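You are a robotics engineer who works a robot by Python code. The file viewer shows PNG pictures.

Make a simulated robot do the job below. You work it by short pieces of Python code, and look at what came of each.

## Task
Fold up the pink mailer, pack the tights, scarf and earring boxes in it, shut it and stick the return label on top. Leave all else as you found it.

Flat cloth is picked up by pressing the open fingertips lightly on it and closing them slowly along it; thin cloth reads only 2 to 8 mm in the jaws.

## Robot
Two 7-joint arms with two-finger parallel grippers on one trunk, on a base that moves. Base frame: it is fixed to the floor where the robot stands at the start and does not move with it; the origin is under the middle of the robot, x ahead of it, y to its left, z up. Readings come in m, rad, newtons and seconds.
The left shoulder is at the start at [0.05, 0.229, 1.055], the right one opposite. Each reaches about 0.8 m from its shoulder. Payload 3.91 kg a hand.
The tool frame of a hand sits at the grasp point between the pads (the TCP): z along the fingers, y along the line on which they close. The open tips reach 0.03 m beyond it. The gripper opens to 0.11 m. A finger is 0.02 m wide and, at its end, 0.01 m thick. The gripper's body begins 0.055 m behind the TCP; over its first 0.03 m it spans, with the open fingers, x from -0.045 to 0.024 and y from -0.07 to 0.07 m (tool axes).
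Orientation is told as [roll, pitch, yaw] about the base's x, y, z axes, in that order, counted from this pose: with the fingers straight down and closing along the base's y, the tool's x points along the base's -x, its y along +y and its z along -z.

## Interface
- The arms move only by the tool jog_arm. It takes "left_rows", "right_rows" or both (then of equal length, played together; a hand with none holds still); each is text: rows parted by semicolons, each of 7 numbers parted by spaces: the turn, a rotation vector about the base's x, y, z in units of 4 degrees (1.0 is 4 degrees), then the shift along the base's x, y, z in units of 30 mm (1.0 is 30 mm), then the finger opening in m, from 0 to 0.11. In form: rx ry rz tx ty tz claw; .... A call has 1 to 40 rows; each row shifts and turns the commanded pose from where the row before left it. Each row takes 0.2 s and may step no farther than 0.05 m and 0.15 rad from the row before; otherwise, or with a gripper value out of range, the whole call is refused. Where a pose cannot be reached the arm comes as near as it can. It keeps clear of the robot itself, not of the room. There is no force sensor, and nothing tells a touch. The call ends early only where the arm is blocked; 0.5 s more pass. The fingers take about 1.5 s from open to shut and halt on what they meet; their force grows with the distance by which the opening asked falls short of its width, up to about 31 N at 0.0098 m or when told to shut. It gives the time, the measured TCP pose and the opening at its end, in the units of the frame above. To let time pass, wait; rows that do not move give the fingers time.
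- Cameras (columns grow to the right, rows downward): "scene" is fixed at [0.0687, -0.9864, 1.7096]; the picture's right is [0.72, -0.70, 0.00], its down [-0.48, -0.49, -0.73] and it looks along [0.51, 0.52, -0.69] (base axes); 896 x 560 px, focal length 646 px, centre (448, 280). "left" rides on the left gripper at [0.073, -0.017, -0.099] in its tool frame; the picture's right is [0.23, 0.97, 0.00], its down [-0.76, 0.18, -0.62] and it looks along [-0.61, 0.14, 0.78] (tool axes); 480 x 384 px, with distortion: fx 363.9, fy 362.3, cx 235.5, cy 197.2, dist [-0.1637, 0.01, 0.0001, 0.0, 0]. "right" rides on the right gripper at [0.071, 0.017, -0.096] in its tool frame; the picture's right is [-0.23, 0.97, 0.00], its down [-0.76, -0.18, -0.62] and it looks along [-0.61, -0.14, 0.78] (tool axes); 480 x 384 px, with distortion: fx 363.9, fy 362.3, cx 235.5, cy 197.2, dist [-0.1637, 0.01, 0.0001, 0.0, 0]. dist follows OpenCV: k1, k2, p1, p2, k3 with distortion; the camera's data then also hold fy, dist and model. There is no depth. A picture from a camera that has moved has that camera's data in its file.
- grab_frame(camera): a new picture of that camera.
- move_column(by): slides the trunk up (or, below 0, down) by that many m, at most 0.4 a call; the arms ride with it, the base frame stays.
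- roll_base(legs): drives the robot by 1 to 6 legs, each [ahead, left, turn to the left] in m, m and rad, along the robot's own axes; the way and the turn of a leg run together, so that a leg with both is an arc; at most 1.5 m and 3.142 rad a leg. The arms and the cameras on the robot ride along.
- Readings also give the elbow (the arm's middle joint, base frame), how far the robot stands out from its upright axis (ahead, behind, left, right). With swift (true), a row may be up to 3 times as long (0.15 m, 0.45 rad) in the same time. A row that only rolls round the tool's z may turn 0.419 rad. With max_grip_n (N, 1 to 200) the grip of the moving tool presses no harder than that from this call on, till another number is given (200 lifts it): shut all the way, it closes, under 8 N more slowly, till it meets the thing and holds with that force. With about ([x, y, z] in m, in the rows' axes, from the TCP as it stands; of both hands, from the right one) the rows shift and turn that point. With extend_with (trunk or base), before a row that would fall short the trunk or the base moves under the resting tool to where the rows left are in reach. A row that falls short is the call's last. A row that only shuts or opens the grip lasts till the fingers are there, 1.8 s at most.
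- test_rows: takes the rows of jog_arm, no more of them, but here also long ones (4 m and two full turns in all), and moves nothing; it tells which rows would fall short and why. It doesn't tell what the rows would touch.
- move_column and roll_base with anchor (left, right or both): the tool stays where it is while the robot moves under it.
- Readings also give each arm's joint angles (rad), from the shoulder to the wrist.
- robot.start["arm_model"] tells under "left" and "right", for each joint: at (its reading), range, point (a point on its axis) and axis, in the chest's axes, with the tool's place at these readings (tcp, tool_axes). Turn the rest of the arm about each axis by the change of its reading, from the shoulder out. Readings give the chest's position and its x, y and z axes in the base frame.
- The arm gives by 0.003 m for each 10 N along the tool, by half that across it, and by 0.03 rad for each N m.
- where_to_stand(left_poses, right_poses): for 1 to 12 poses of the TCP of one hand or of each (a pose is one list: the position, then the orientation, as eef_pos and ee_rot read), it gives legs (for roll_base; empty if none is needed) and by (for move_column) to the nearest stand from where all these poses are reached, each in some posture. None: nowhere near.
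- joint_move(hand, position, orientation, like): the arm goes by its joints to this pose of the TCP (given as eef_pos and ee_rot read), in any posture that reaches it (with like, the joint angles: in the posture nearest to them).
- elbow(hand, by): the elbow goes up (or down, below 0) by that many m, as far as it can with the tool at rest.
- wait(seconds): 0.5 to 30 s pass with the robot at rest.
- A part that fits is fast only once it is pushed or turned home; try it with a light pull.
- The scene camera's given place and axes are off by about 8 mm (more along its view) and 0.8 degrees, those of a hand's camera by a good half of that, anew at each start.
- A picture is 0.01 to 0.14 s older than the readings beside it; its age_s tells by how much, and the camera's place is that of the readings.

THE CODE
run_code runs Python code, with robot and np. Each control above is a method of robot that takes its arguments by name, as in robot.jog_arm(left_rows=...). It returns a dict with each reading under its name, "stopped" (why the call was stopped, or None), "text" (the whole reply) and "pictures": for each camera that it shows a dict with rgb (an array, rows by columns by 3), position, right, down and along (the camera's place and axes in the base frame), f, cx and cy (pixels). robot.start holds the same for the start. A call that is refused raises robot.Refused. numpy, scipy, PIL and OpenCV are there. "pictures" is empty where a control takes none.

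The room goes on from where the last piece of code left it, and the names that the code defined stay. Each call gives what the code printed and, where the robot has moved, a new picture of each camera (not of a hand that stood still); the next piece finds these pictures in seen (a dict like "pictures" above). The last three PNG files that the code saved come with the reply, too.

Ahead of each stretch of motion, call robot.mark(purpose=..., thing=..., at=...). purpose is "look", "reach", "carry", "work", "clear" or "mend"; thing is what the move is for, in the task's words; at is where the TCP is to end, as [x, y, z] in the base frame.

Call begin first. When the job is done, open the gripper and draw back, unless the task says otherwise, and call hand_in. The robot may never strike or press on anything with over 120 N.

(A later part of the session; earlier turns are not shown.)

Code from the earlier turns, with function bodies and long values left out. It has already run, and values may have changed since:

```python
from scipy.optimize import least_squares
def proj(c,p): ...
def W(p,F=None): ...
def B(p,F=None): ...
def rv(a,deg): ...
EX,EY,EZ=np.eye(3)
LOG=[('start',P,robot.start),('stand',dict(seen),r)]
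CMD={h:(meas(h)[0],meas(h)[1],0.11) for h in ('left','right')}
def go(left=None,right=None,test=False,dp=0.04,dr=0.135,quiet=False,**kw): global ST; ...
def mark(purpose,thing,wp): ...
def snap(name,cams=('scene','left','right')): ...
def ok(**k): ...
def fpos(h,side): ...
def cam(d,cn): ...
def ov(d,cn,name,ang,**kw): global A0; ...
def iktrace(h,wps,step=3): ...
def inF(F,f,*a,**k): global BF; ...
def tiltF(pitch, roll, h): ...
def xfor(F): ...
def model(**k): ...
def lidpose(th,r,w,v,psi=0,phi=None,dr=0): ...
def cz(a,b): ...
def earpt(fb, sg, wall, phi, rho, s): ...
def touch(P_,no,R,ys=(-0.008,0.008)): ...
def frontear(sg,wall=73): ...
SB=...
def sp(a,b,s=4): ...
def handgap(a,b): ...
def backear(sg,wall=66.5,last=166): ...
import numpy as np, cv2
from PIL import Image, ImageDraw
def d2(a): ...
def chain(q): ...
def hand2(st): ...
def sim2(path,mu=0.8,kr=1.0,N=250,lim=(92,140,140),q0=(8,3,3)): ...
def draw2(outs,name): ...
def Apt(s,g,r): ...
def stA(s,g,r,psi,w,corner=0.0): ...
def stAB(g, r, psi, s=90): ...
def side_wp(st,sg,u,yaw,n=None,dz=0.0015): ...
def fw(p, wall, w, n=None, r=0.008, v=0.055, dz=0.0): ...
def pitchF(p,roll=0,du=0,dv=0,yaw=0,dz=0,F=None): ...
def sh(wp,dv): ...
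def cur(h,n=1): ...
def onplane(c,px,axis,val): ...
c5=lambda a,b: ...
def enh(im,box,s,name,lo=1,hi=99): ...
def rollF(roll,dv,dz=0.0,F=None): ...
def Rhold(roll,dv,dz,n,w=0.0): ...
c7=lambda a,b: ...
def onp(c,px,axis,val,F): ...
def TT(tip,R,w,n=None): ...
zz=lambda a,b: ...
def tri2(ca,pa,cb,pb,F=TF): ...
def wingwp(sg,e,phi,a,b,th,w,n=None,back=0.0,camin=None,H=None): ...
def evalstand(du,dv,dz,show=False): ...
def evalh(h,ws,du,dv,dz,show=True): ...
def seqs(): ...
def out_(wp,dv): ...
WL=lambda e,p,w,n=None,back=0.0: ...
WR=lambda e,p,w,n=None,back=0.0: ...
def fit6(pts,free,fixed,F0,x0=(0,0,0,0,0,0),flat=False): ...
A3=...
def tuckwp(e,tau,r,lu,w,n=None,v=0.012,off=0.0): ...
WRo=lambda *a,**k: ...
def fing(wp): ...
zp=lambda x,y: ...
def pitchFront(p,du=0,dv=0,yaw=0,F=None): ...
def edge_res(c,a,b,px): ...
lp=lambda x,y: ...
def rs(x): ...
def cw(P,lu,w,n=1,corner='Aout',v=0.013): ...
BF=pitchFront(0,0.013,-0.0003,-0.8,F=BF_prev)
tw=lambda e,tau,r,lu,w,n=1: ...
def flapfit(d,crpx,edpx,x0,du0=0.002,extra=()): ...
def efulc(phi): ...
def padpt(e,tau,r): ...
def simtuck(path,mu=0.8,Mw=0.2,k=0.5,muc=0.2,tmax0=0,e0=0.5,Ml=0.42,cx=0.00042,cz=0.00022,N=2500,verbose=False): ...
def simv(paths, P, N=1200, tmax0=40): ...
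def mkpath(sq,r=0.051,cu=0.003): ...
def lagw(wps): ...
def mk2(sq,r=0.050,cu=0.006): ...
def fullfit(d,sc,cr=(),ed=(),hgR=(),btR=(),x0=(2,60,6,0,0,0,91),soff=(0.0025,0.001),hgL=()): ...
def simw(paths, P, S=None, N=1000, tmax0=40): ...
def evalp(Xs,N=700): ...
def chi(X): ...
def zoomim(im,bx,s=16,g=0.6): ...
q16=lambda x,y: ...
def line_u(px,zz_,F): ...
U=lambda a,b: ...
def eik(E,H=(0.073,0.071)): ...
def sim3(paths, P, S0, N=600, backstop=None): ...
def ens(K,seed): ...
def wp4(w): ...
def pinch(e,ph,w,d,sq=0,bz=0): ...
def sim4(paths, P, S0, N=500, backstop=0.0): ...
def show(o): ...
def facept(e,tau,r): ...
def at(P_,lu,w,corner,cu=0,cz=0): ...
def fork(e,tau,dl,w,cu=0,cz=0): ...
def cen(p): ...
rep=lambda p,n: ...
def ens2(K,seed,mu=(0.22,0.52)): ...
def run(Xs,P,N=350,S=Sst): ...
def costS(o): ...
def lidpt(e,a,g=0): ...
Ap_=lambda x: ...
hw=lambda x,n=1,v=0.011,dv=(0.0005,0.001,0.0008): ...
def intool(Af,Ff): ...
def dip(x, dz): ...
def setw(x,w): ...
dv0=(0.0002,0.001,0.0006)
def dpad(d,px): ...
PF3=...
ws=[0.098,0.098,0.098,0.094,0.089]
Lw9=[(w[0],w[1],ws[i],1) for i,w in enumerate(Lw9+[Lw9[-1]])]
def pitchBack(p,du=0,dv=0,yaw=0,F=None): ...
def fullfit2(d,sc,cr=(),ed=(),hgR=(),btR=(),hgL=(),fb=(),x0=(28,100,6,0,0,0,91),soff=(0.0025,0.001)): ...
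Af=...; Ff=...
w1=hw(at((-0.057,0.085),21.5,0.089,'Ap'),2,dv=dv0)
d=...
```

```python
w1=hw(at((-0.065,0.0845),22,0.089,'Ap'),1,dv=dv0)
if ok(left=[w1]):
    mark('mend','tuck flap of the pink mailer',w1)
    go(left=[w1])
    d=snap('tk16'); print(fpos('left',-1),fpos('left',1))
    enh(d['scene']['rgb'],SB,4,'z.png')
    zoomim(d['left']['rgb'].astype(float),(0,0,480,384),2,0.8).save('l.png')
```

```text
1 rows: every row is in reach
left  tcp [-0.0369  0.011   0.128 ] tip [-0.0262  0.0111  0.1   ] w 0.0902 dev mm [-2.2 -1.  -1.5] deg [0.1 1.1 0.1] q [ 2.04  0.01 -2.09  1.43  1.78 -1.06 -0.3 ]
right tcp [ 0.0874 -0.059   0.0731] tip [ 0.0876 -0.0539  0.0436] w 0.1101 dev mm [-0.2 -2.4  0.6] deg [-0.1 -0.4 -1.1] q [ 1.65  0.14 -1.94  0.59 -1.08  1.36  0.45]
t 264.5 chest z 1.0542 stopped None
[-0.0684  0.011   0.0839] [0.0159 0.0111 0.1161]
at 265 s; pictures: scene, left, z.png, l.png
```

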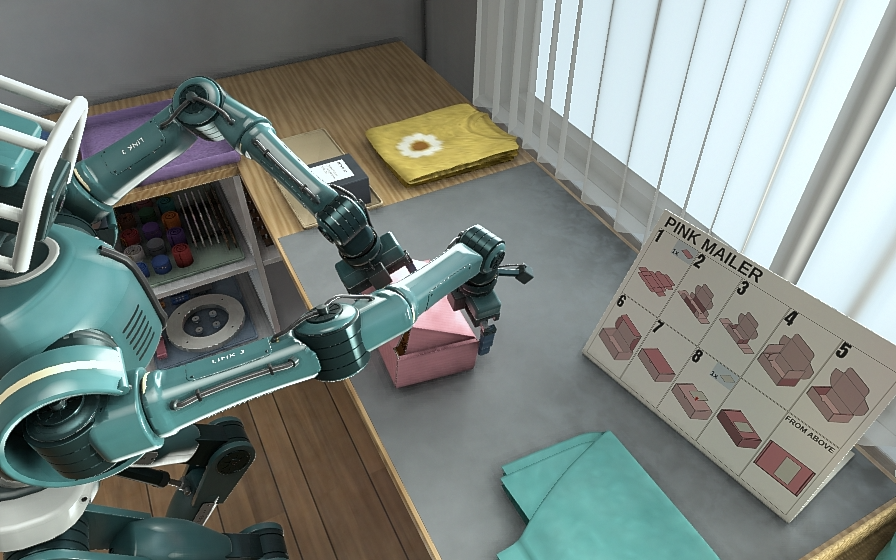

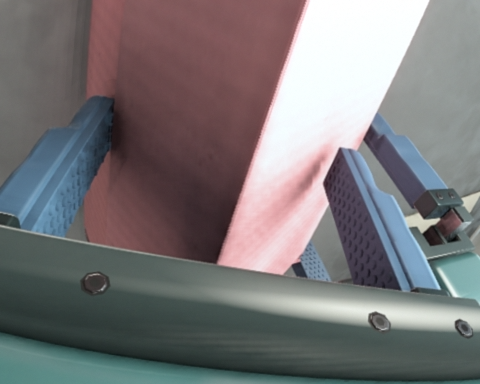

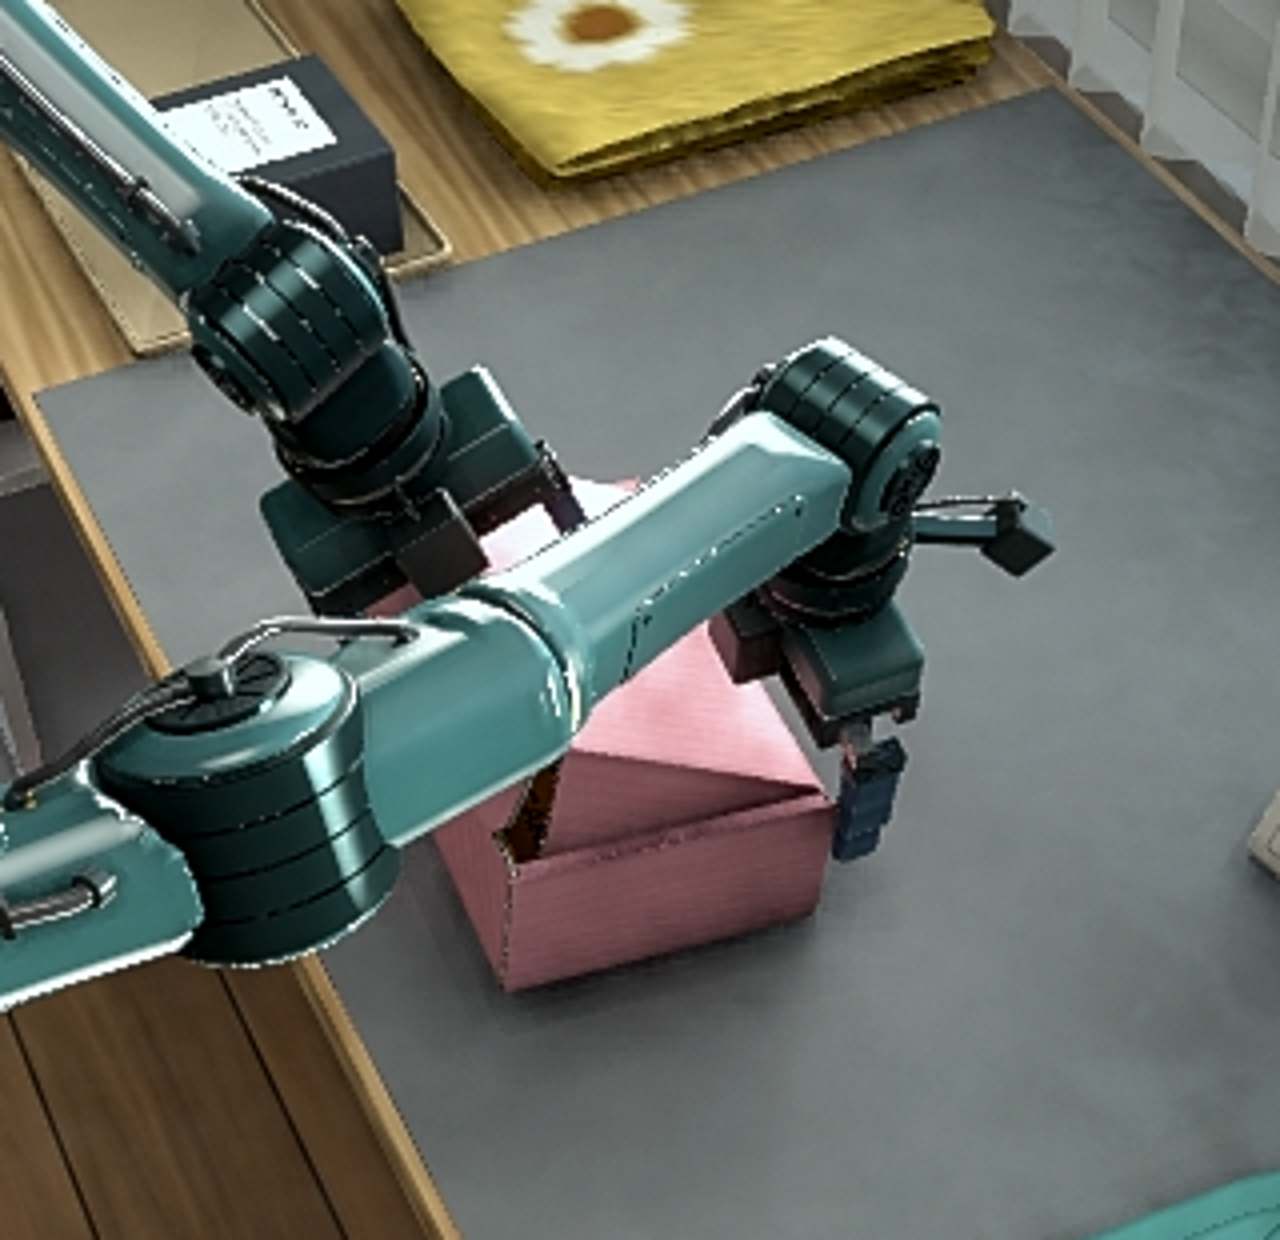

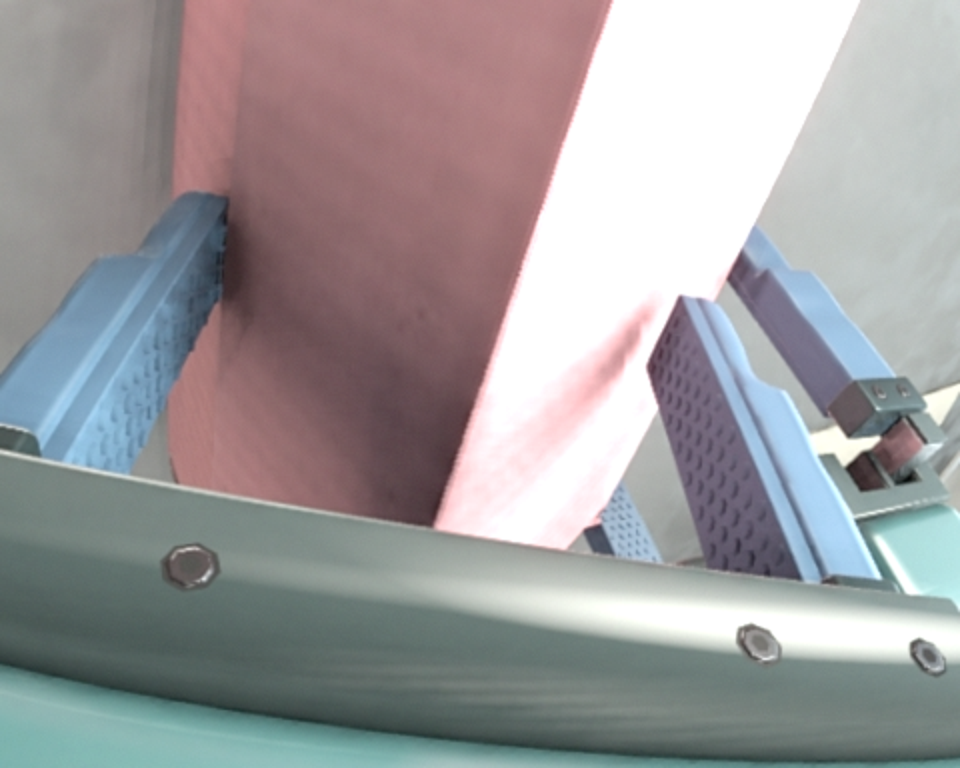

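```python
xf,Ff,Af=fullfit2(d,[('sR',0,(508,990)),('sR',1,(515,879)),('sR',2,(829,807)),('sR',3,(815,913)),('wR',6,(565,750))],cr=((610,5),(522,270),(437,523)),ed=((245,20),(238,150),(214,480)),hgL=((858,5),(735,260),(568,545)),fb=((186,5),(174,175),(169,440)),x0=(27,100,2,0,-2,5,91))
fr=[robot.grab_frame(camera=c)['pictures'][c]['rgb'].astype(float) for c in ['left']*6+['scene']*6]
avL=np.mean(fr[:6],0); avS=np.mean(fr[6:],0)
enh(avL,(70,0,150,245),6,'l.png',3,97); zoomim(avS,(372,320,422,375),16,0.7).save('z.png')
# an earlier view of the front wall's top
for i in range(50,66):
    if 'left' in LOG[i][1]: pass
ims=[Image.fromarray(LOG[i][1]['left']['rgb']) for i in (50,52,54,55,56,57)]
Wd=Image.new('RGB',(1440,768))
for k_,im in enumerate(ims): Wd.paste(im,(480*(k_%3),384*(k_//3)))
Wd.save('y.png')
```

```text
{'e': 26.0, 'tau': 100.0, 'du': -2.9, 'dv': -2.2, 'yaw': -1.5, 'pitchback': 6.5, 'Bk': 92.3} res [-0.5  0.2  0.7  1.1 -0.6 -0.3 -0.2 -0.2 -2.   0.4  0.4  0.4 -0.6  0.3 -0.3  0.2  2.7 -1.1  1.  -0.2  0.4 -0.4  0.8  0.3 -0. ]
in box: A pad [-0.0743  0.0095  0.0675] r 0.0690 off -0.0030 crease [-0.0581  0.1346] edge [-0.0761  0.0722] B [0.0058 0.0118 0.109 ] B gap 0.0038
at 265 s; pictures: l.png, z.png, y.png
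```

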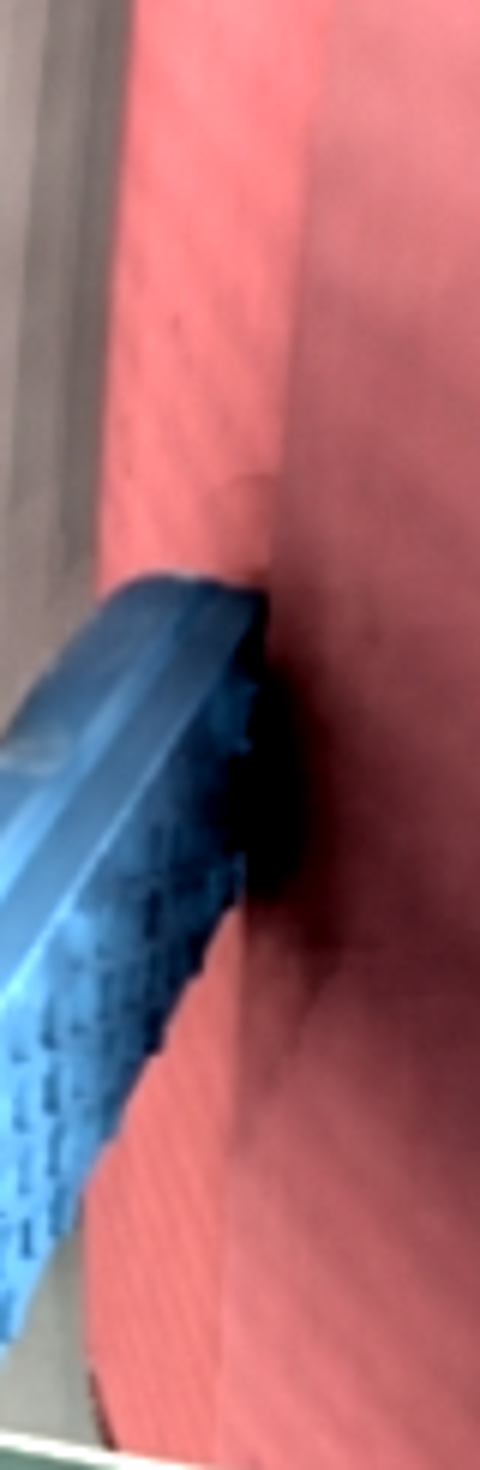

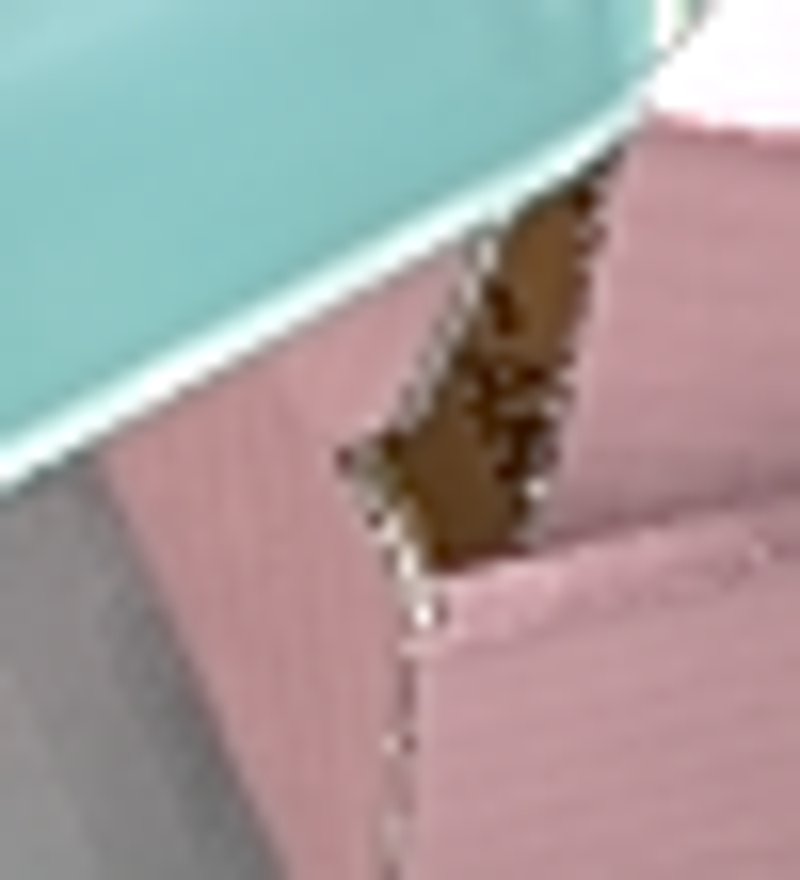

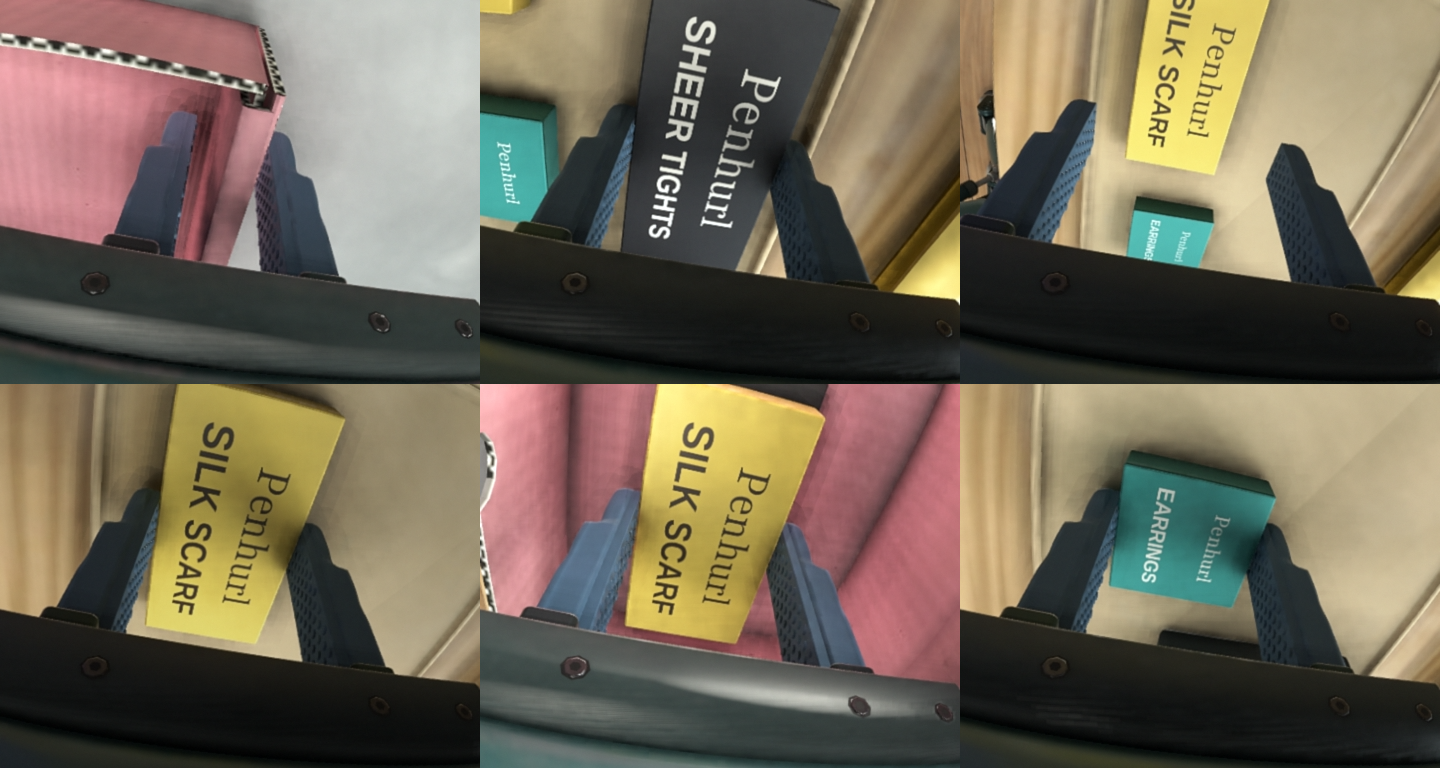

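```python
w1=hw(at((-0.079,0.0845),23.5,0.089,'Ap'),2,dv=dv0); wr=sh(cur('right',2),(-0.007,0.002,0))
if ok(left=[w1],right=[wr]):
    mark('mend','pink mailer, tilted back',w1)
    go(left=[w1],right=[wr])
    d=snap('tk17'); print(fpos('left',-1),fpos('left',1))
    enh(d['scene']['rgb'],SB,4,'z.png')
    zoomim(d['left']['rgb'].astype(float),(0,0,480,384),2,0.8).save('l.png')
```

```text
2 rows: every row is in reach
left  tcp [-0.0502  0.0121  0.1299] tip [-0.0385  0.012   0.1023] w 0.0894 dev mm [-0.3  0.1 -0.4] deg [-0.1  0.6 -0.1] q [ 2.09  0.02 -2.12  1.52  1.75 -1.01 -0.22]
right tcp [ 0.0814 -0.0553  0.0727] tip [ 0.0815 -0.0501  0.0432] w 0.1101 dev mm [ 0.9 -0.7  0.2] deg [ 0.  -0.2 -0.3] q [ 1.67  0.17 -1.94  0.67 -1.08  1.34  0.48]
t 265.2 chest z 1.0539 stopped None
[-0.0797  0.012   0.0849] [0.0026 0.012  0.1197]
at 265 s; pictures: scene, right, left, z.png, l.png
```

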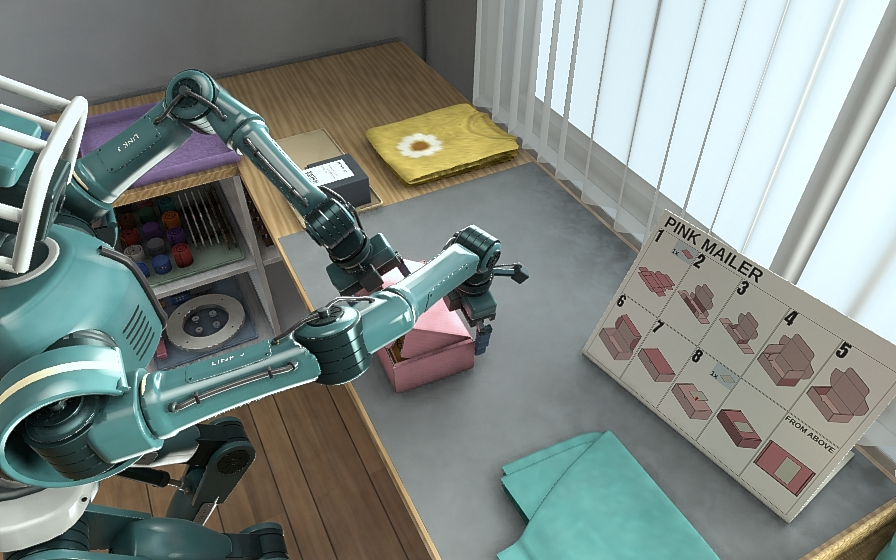

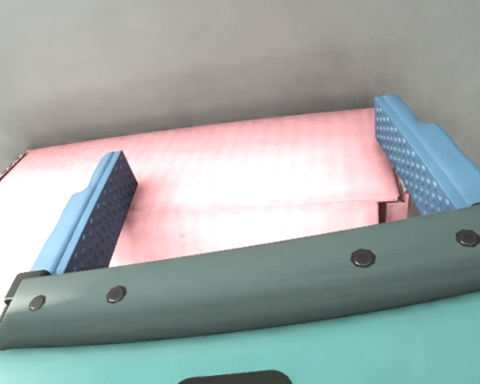

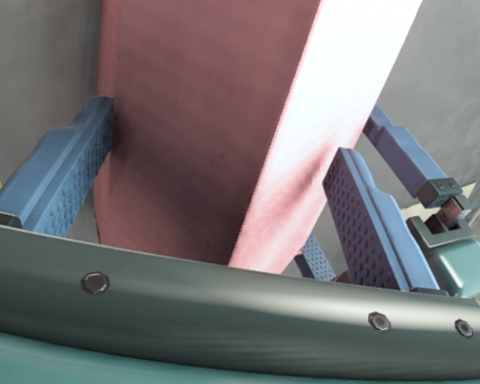

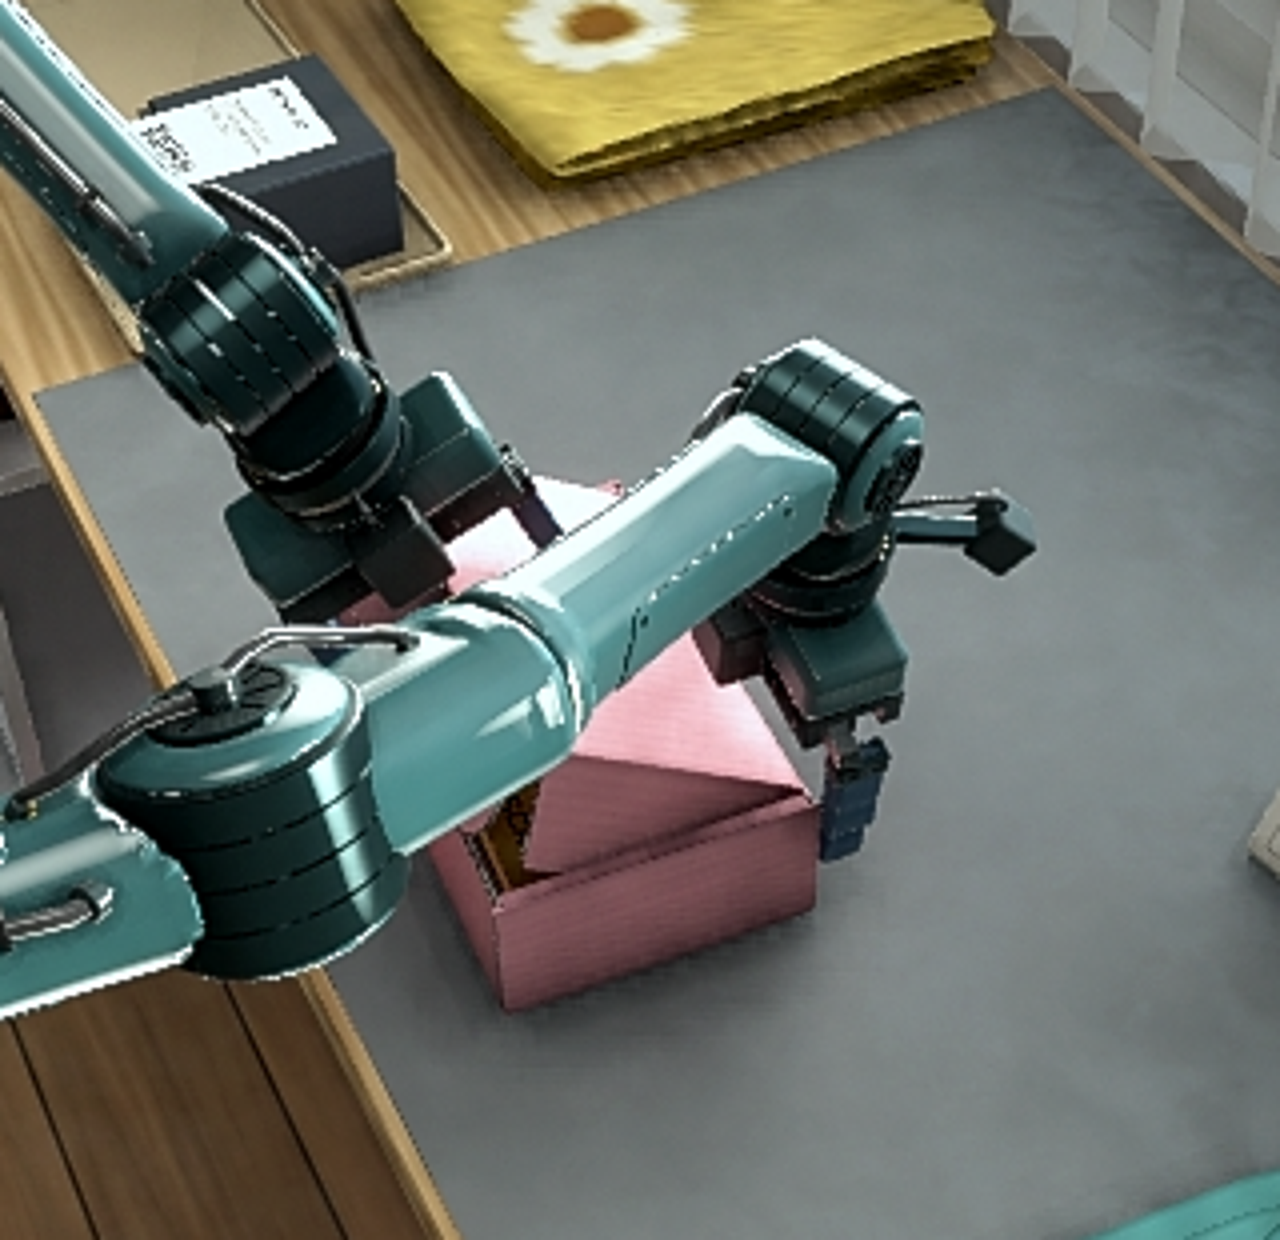

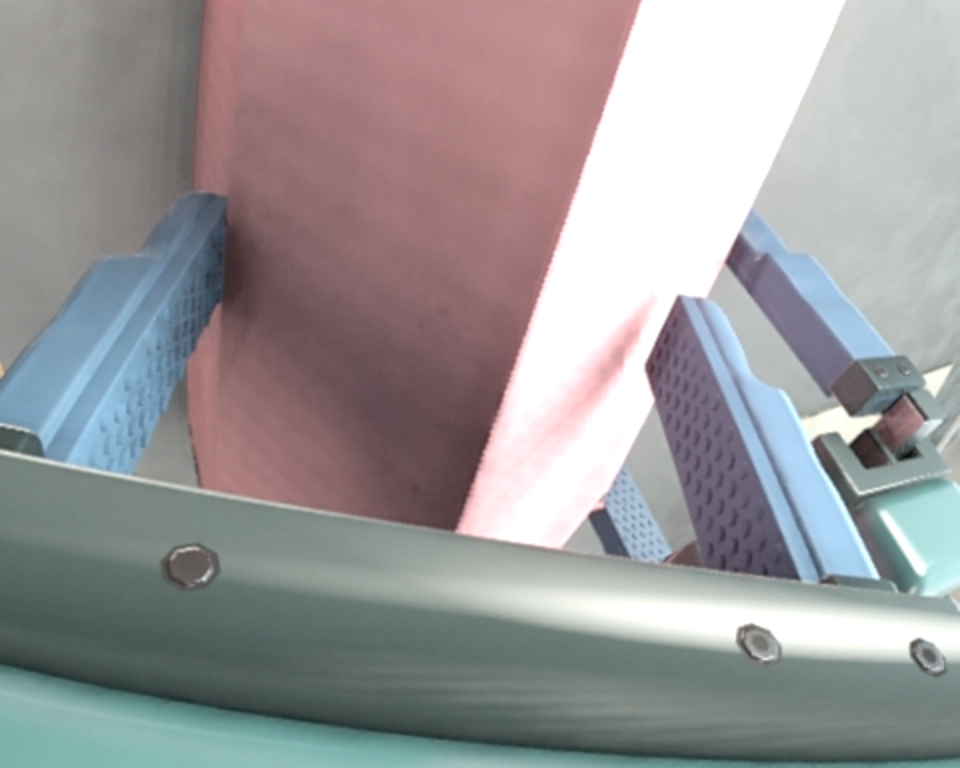

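```python
xf,Ff,Af=fullfit2(d,[('sR',0,(506,1012)),('sR',1,(499,909)),('sR',2,(816,805)),('sR',3,(814,909)),('wR',6,(553,757)),('wR',5,(523,868))],cr=((640,5),(548,270),(458,528)),ed=((241,20),(228,200),(213,480)),hgL=((843,5),(722,265),(563,545)),fb=((206,5),(195,175),(189,410)),hgR=((130,210),(250,206),(370,201)),btR=((29,150),(200,125),(370,109)),x0=(31,95,-4,0,-1,0,91))
intool(Af,Ff); print(dpad(d,(228,200)),dpad(d,(222,298)))
ov(d,'scene','z.png',Af,box=SB,s=4,F=Ff)
```

```text
{'e': 31.9, 'tau': 95.4, 'du': -3.5, 'dv': -0.2, 'yaw': -0.9, 'pitchback': 0.3, 'Bk': 91.2} res [-0.3 -0.   0.6  0.4 -0.4 -0.  -0.4 -0.3 -2.1  0.7  1.   0.9  0.5  0.2  0.  -1.1 -0.2 -0.2  0.2  0.3 -0.4 -0.1  1.8 -0.5  1.1 -0.2 -0.3 -1.3  0.7  0.4  0.1
  0.   0. ]
in box: A pad [-0.0769  0.0098  0.0841] r 0.0690 off -0.0039 crease [-0.0496  0.1476] edge [-0.0786  0.0894] B [0.0053 0.0111 0.1193] B gap 0.0038
edge from A pad 0.0005, above tips 0.0056
crease from A pad 0.0501, above tips 0.0476
[0.0144 0.0056] [-0.0066  0.0066]
at 265 s; pictures: z.png
```

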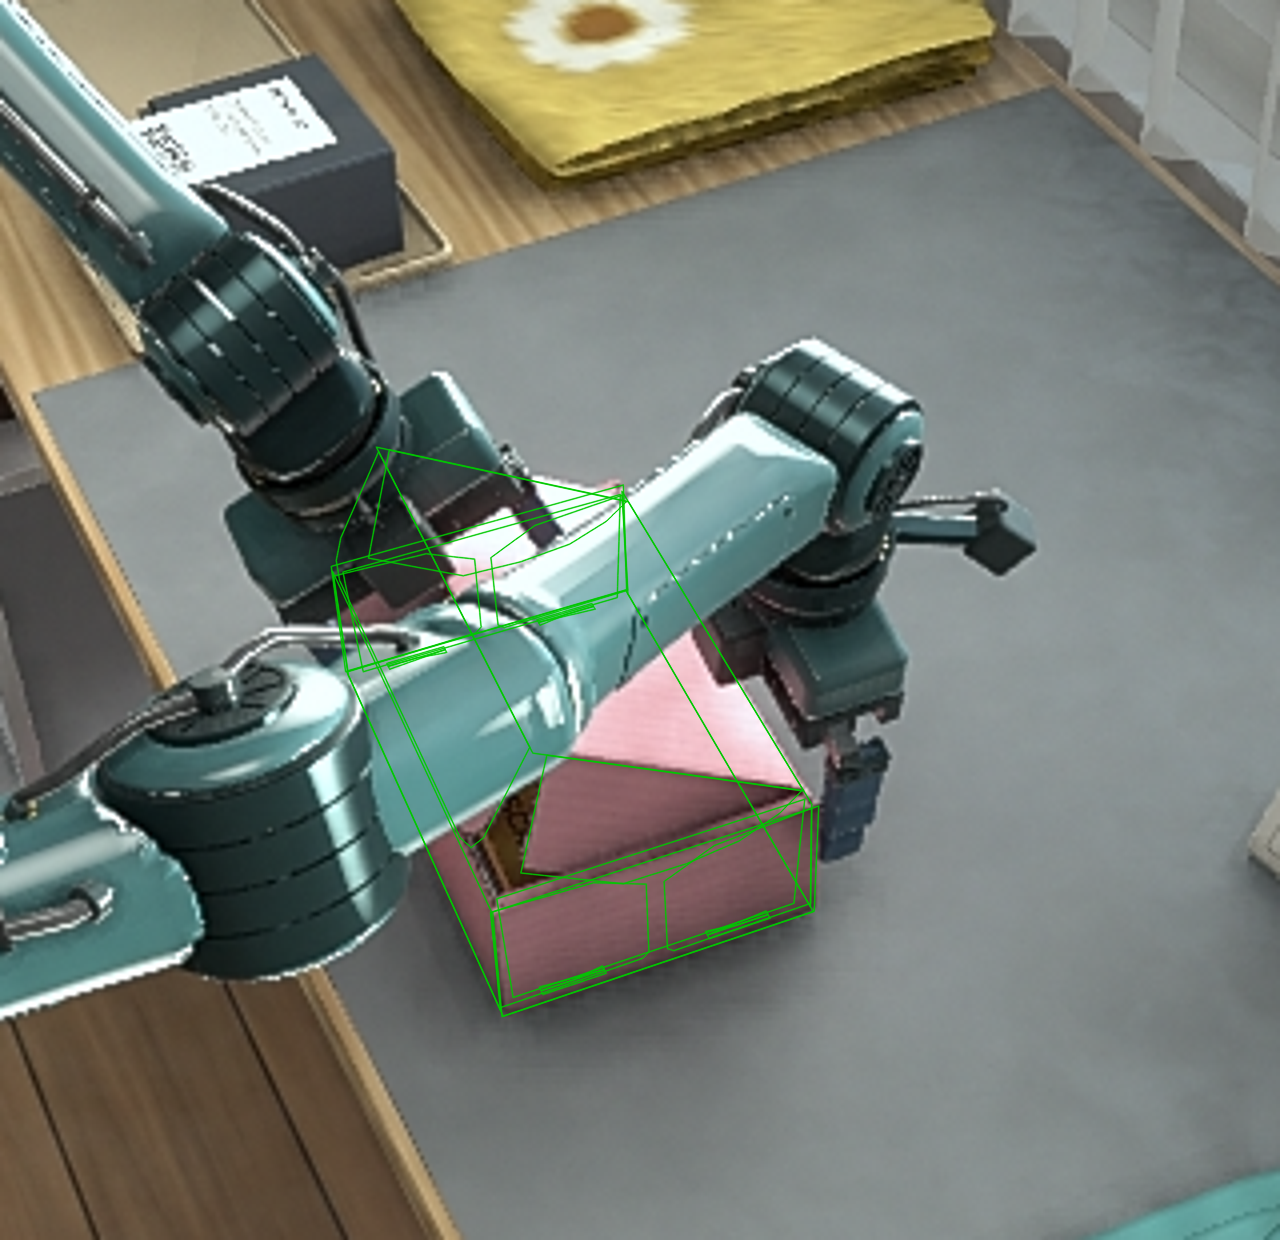

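```python
w1=hw(at((-0.058,0.083),19,0.089,'Ap'),3,dv=dv0)
if ok(left=[w1]):
    mark('work','tuck flap of the pink mailer',w1)
    go(left=[w1])
    d=snap('tk18'); print(fpos('left',-1),fpos('left',1))
    enh(d['scene']['rgb'],SB,4,'z.png')
    zoomim(d['left']['rgb'].astype(float),(0,0,480,384),2,0.7).save('l.png')
```

```text
3 rows: every row is in reach
left  tcp [-0.0264  0.0128  0.1261] tip [-0.0168  0.0128  0.0977] w 0.0895 dev mm [-0.9  0.8 -0.3] deg [ 0.   0.4 -0.1] q [ 2.01  0.   -2.08  1.35  1.83 -1.09 -0.39]
right tcp [ 0.0802 -0.0555  0.072 ] tip [ 0.0802 -0.0502  0.0425] w 0.1102 dev mm [-0.4 -0.8 -0.5] deg [ 0.  -0.1 -0.3] q [ 1.67  0.18 -1.94  0.68 -1.08  1.34  0.49]
t 266.3 chest z 1.0539 stopped None
[-0.0593  0.0128  0.0835] [0.0256 0.0127 0.1119]
at 266 s; pictures: scene, left, z.png, l.png
```

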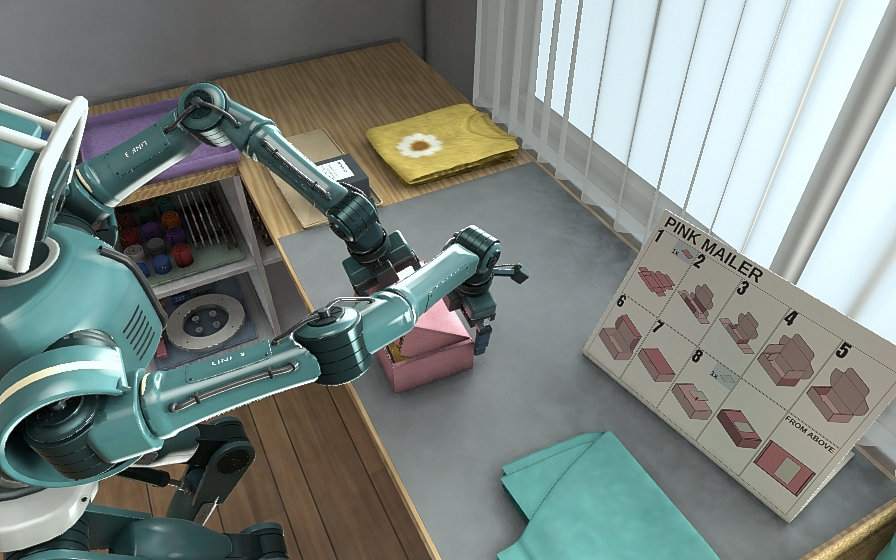

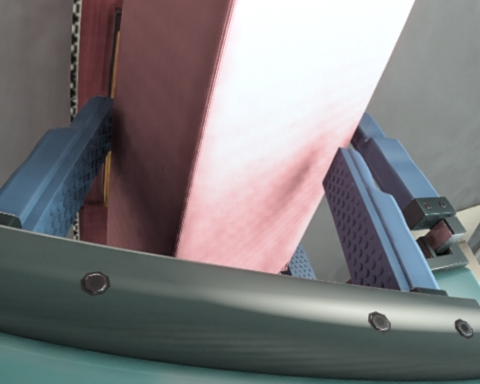

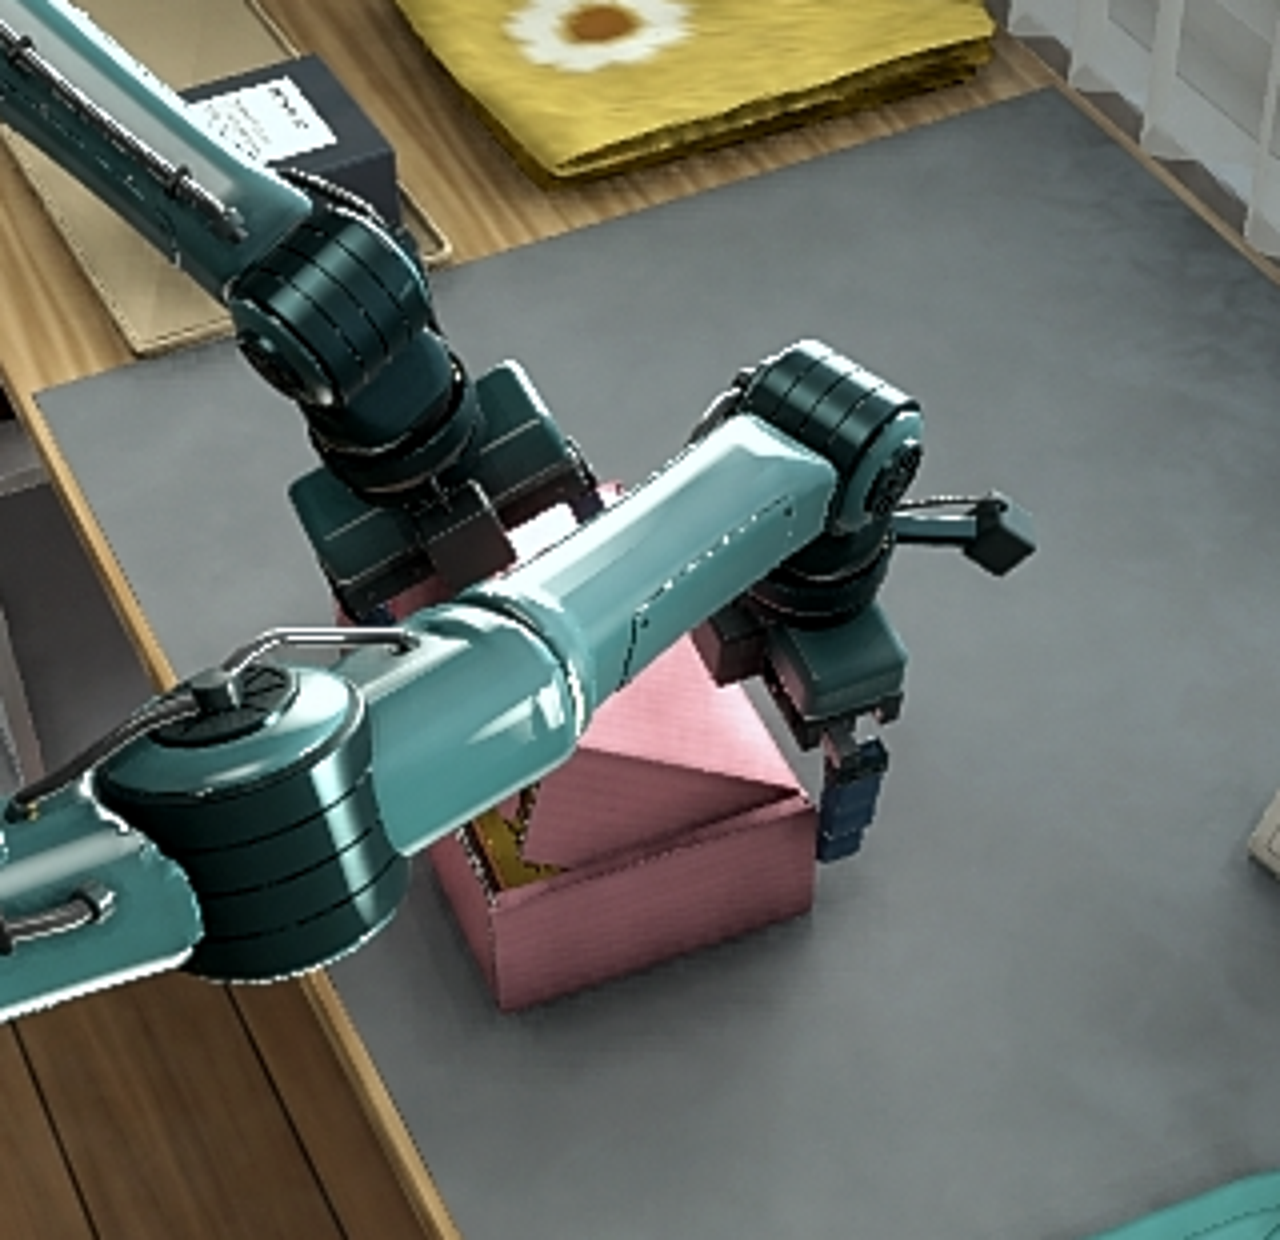

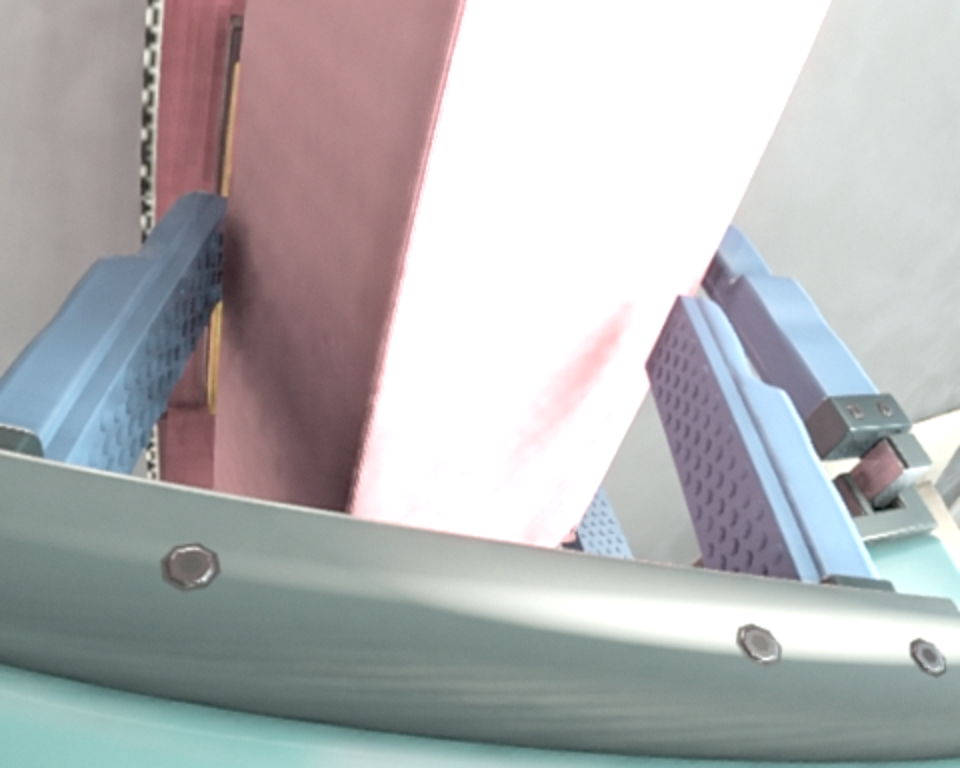

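```python
IN=[at((-0.064,0.079),16,0.089,'Ap'),at((-0.068,0.0772),12.3,0.089,'Ap'),at((-0.070,0.077),8,0.089,'Ap')]
Lw10=[hw(x,1,dv=dv0) for x in IN]
print([np.round(fing(w),4).tolist() for w in Lw10])
if ok(left=Lw10):
    mark('work','lid of the pink mailer',Lw10[-1])
    go(left=Lw10)
    d=snap('tk19'); print(fpos('left',-1),fpos('left',1))
    enh(d['scene']['rgb'],SB,4,'z.png')
    zoomim(d['left']['rgb'].astype(float),(0,0,480,384),2,0.7).save('l.png')
```

```text
[[[-0.0715, 0.0774], [-0.0638, 0.0796], [0.0218, 0.1041]], [[-0.0756, 0.0761], [-0.0678, 0.0778], [0.0192, 0.0968]], [[-0.0777, 0.0765], [-0.0698, 0.0776], [0.0183, 0.09]]]
3 rows: every row is in reach
left  tcp [-0.0299  0.012   0.1151] tip [-0.0254  0.012   0.0855] w 0.0899 dev mm [-0.  -0.   1.6] deg [ 0.  -0.7  0.3] q [ 1.92 -0.02 -2.02  1.19  1.95 -1.23 -0.54]
right tcp [ 0.0785 -0.0558  0.0732] tip [ 0.0786 -0.0506  0.0437] w 0.1102 dev mm [-2.1 -1.1  0.7] deg [ 0.  -0.2 -0.1] q [ 1.67  0.18 -1.94  0.68 -1.08  1.34  0.48]
t 267.3 chest z 1.0541 stopped None
[-0.0698  0.0118  0.0787] [0.019  0.0122 0.0923]
at 267 s; pictures: scene, left, z.png, l.png
```

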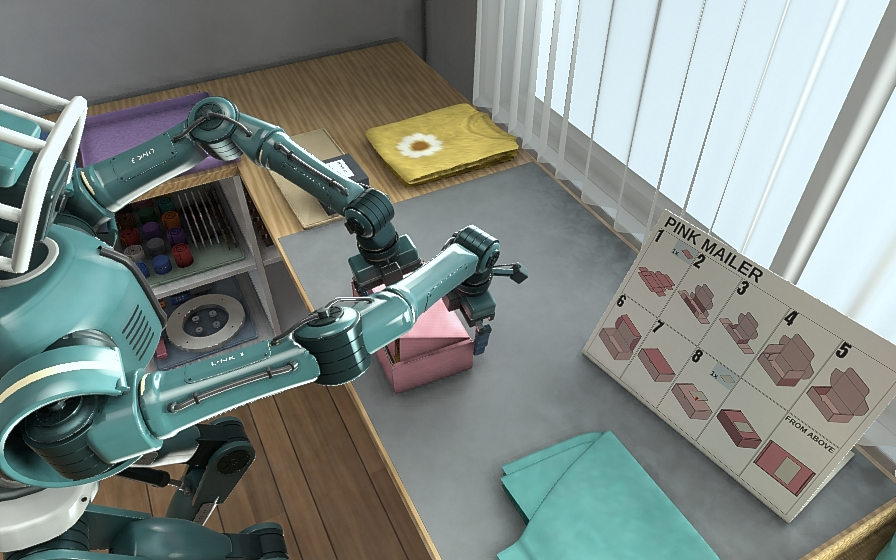

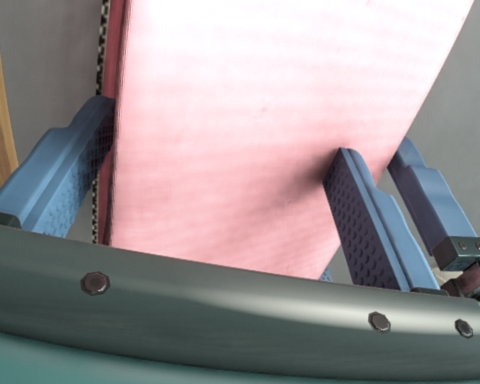

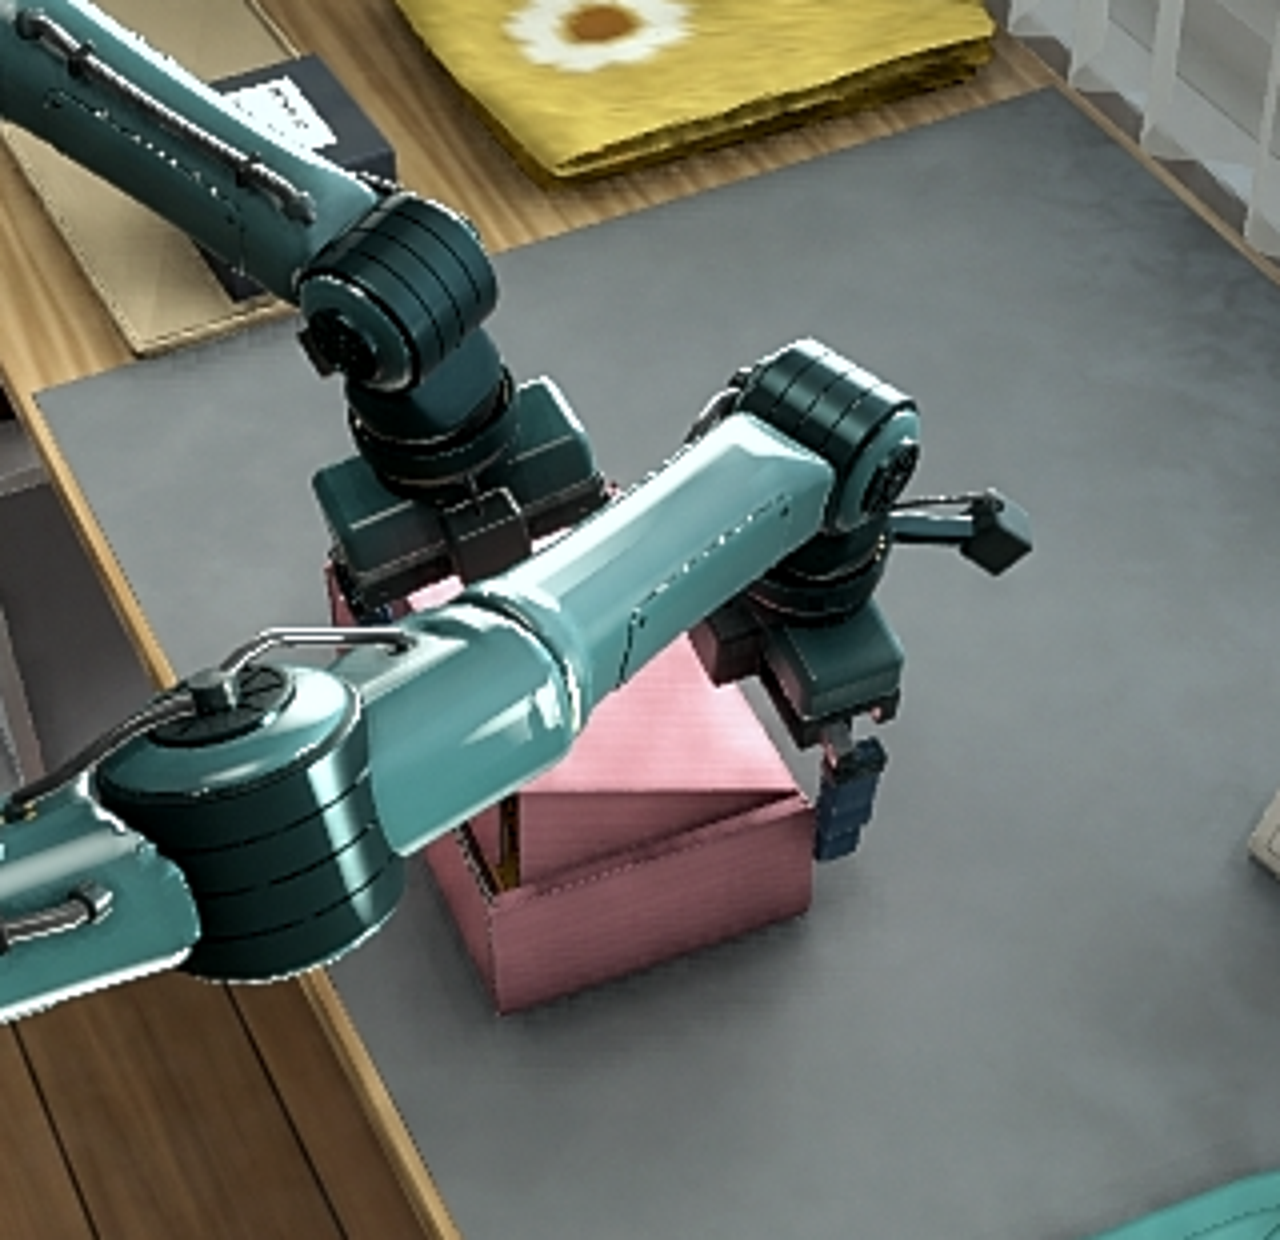

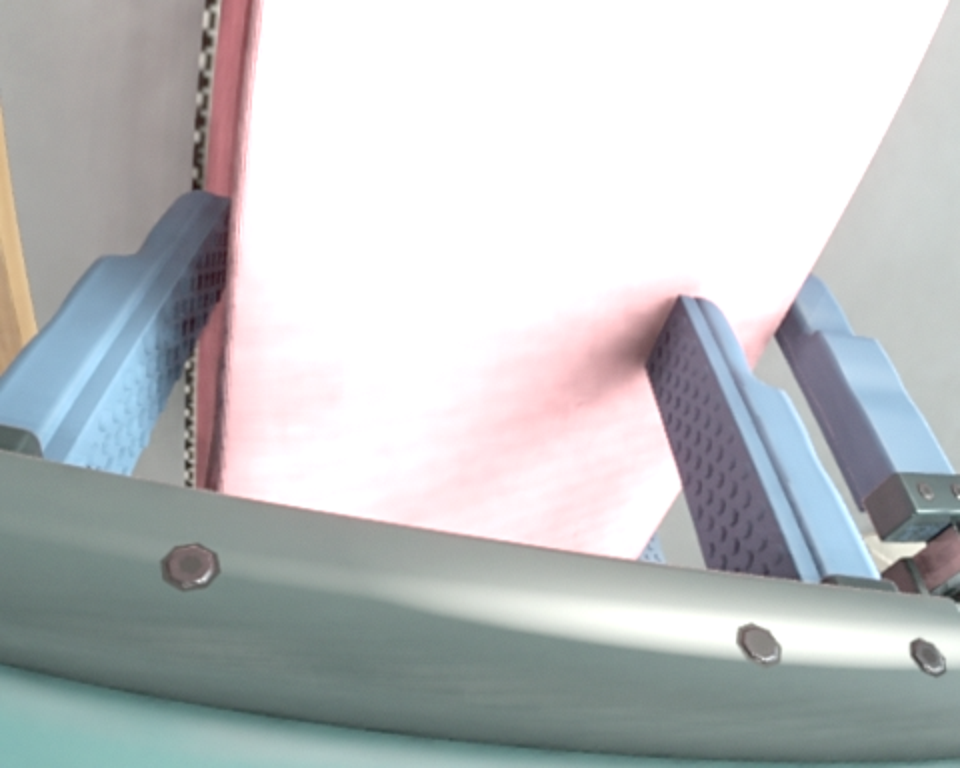

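```python
IN=[at((-0.0735,0.0778),3.5,0.089,'Ap'),at((-0.090,0.078),0.5,0.089,'Ap'),at((-0.108,0.0765),-2.5,0.089,'Ap'),at((-0.116,0.0742),-3.5,0.089,'Ap')]
Lw11=[hw(x,1,dv=(0,0.001,0)) for x in IN]
print([np.round(fing(w),4).tolist() for w in Lw11],[handgap(w,CMD['right']) for w in Lw11])
if ok(left=Lw11):
    mark('work','lid of the pink mailer',Lw11[-1])
    go(left=Lw11)
    d=snap('shut1'); print(fpos('left',-1),fpos('left',1))
    enh(d['scene']['rgb'],SB,4,'z.png')
    zoomim(d['left']['rgb'].astype(float),(0,0,480,384),2,1.0).save('l.png')
```

```text
[[[-0.0815, 0.0773], [-0.0735, 0.0778], [0.0153, 0.0832]], [[-0.098, 0.0779], [-0.09, 0.078], [-0.001, 0.0788]], [[-0.116, 0.0768], [-0.108, 0.0765], [-0.0191, 0.0726]], [[-0.124, 0.0747], [-0.116, 0.0742], [-0.0272, 0.0688]]] [(np.float64(0.0), 'body', 'body'), (np.float64(0.011), 'body', 'body'), (np.float64(0.022), 'body', 'wrist'), (np.float64(0.028), 'body', 'wrist')]
4 rows: every row is in reach
left  tcp [-0.0683  0.0112  0.1027] tip [-0.0696  0.0113  0.0728] w 0.0893 dev mm [ 1.4 -0.8  1.3] deg [ 0.2 -1.   0.3] q [ 1.88 -0.   -1.99  1.2   2.06 -1.34 -0.56]
right tcp [ 0.0787 -0.0561  0.0729] tip [ 0.0787 -0.0509  0.0434] w 0.1102 dev mm [-1.8 -1.5  0.4] deg [ 0.  -0.1 -0. ] q [ 1.66  0.18 -1.94  0.68 -1.08  1.34  0.48]
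t 268.5 chest z 1.0545 stopped None
[-0.1142  0.011   0.0747] [-0.025   0.0115  0.0708]
at 269 s; pictures: scene, left, z.png, l.png
```

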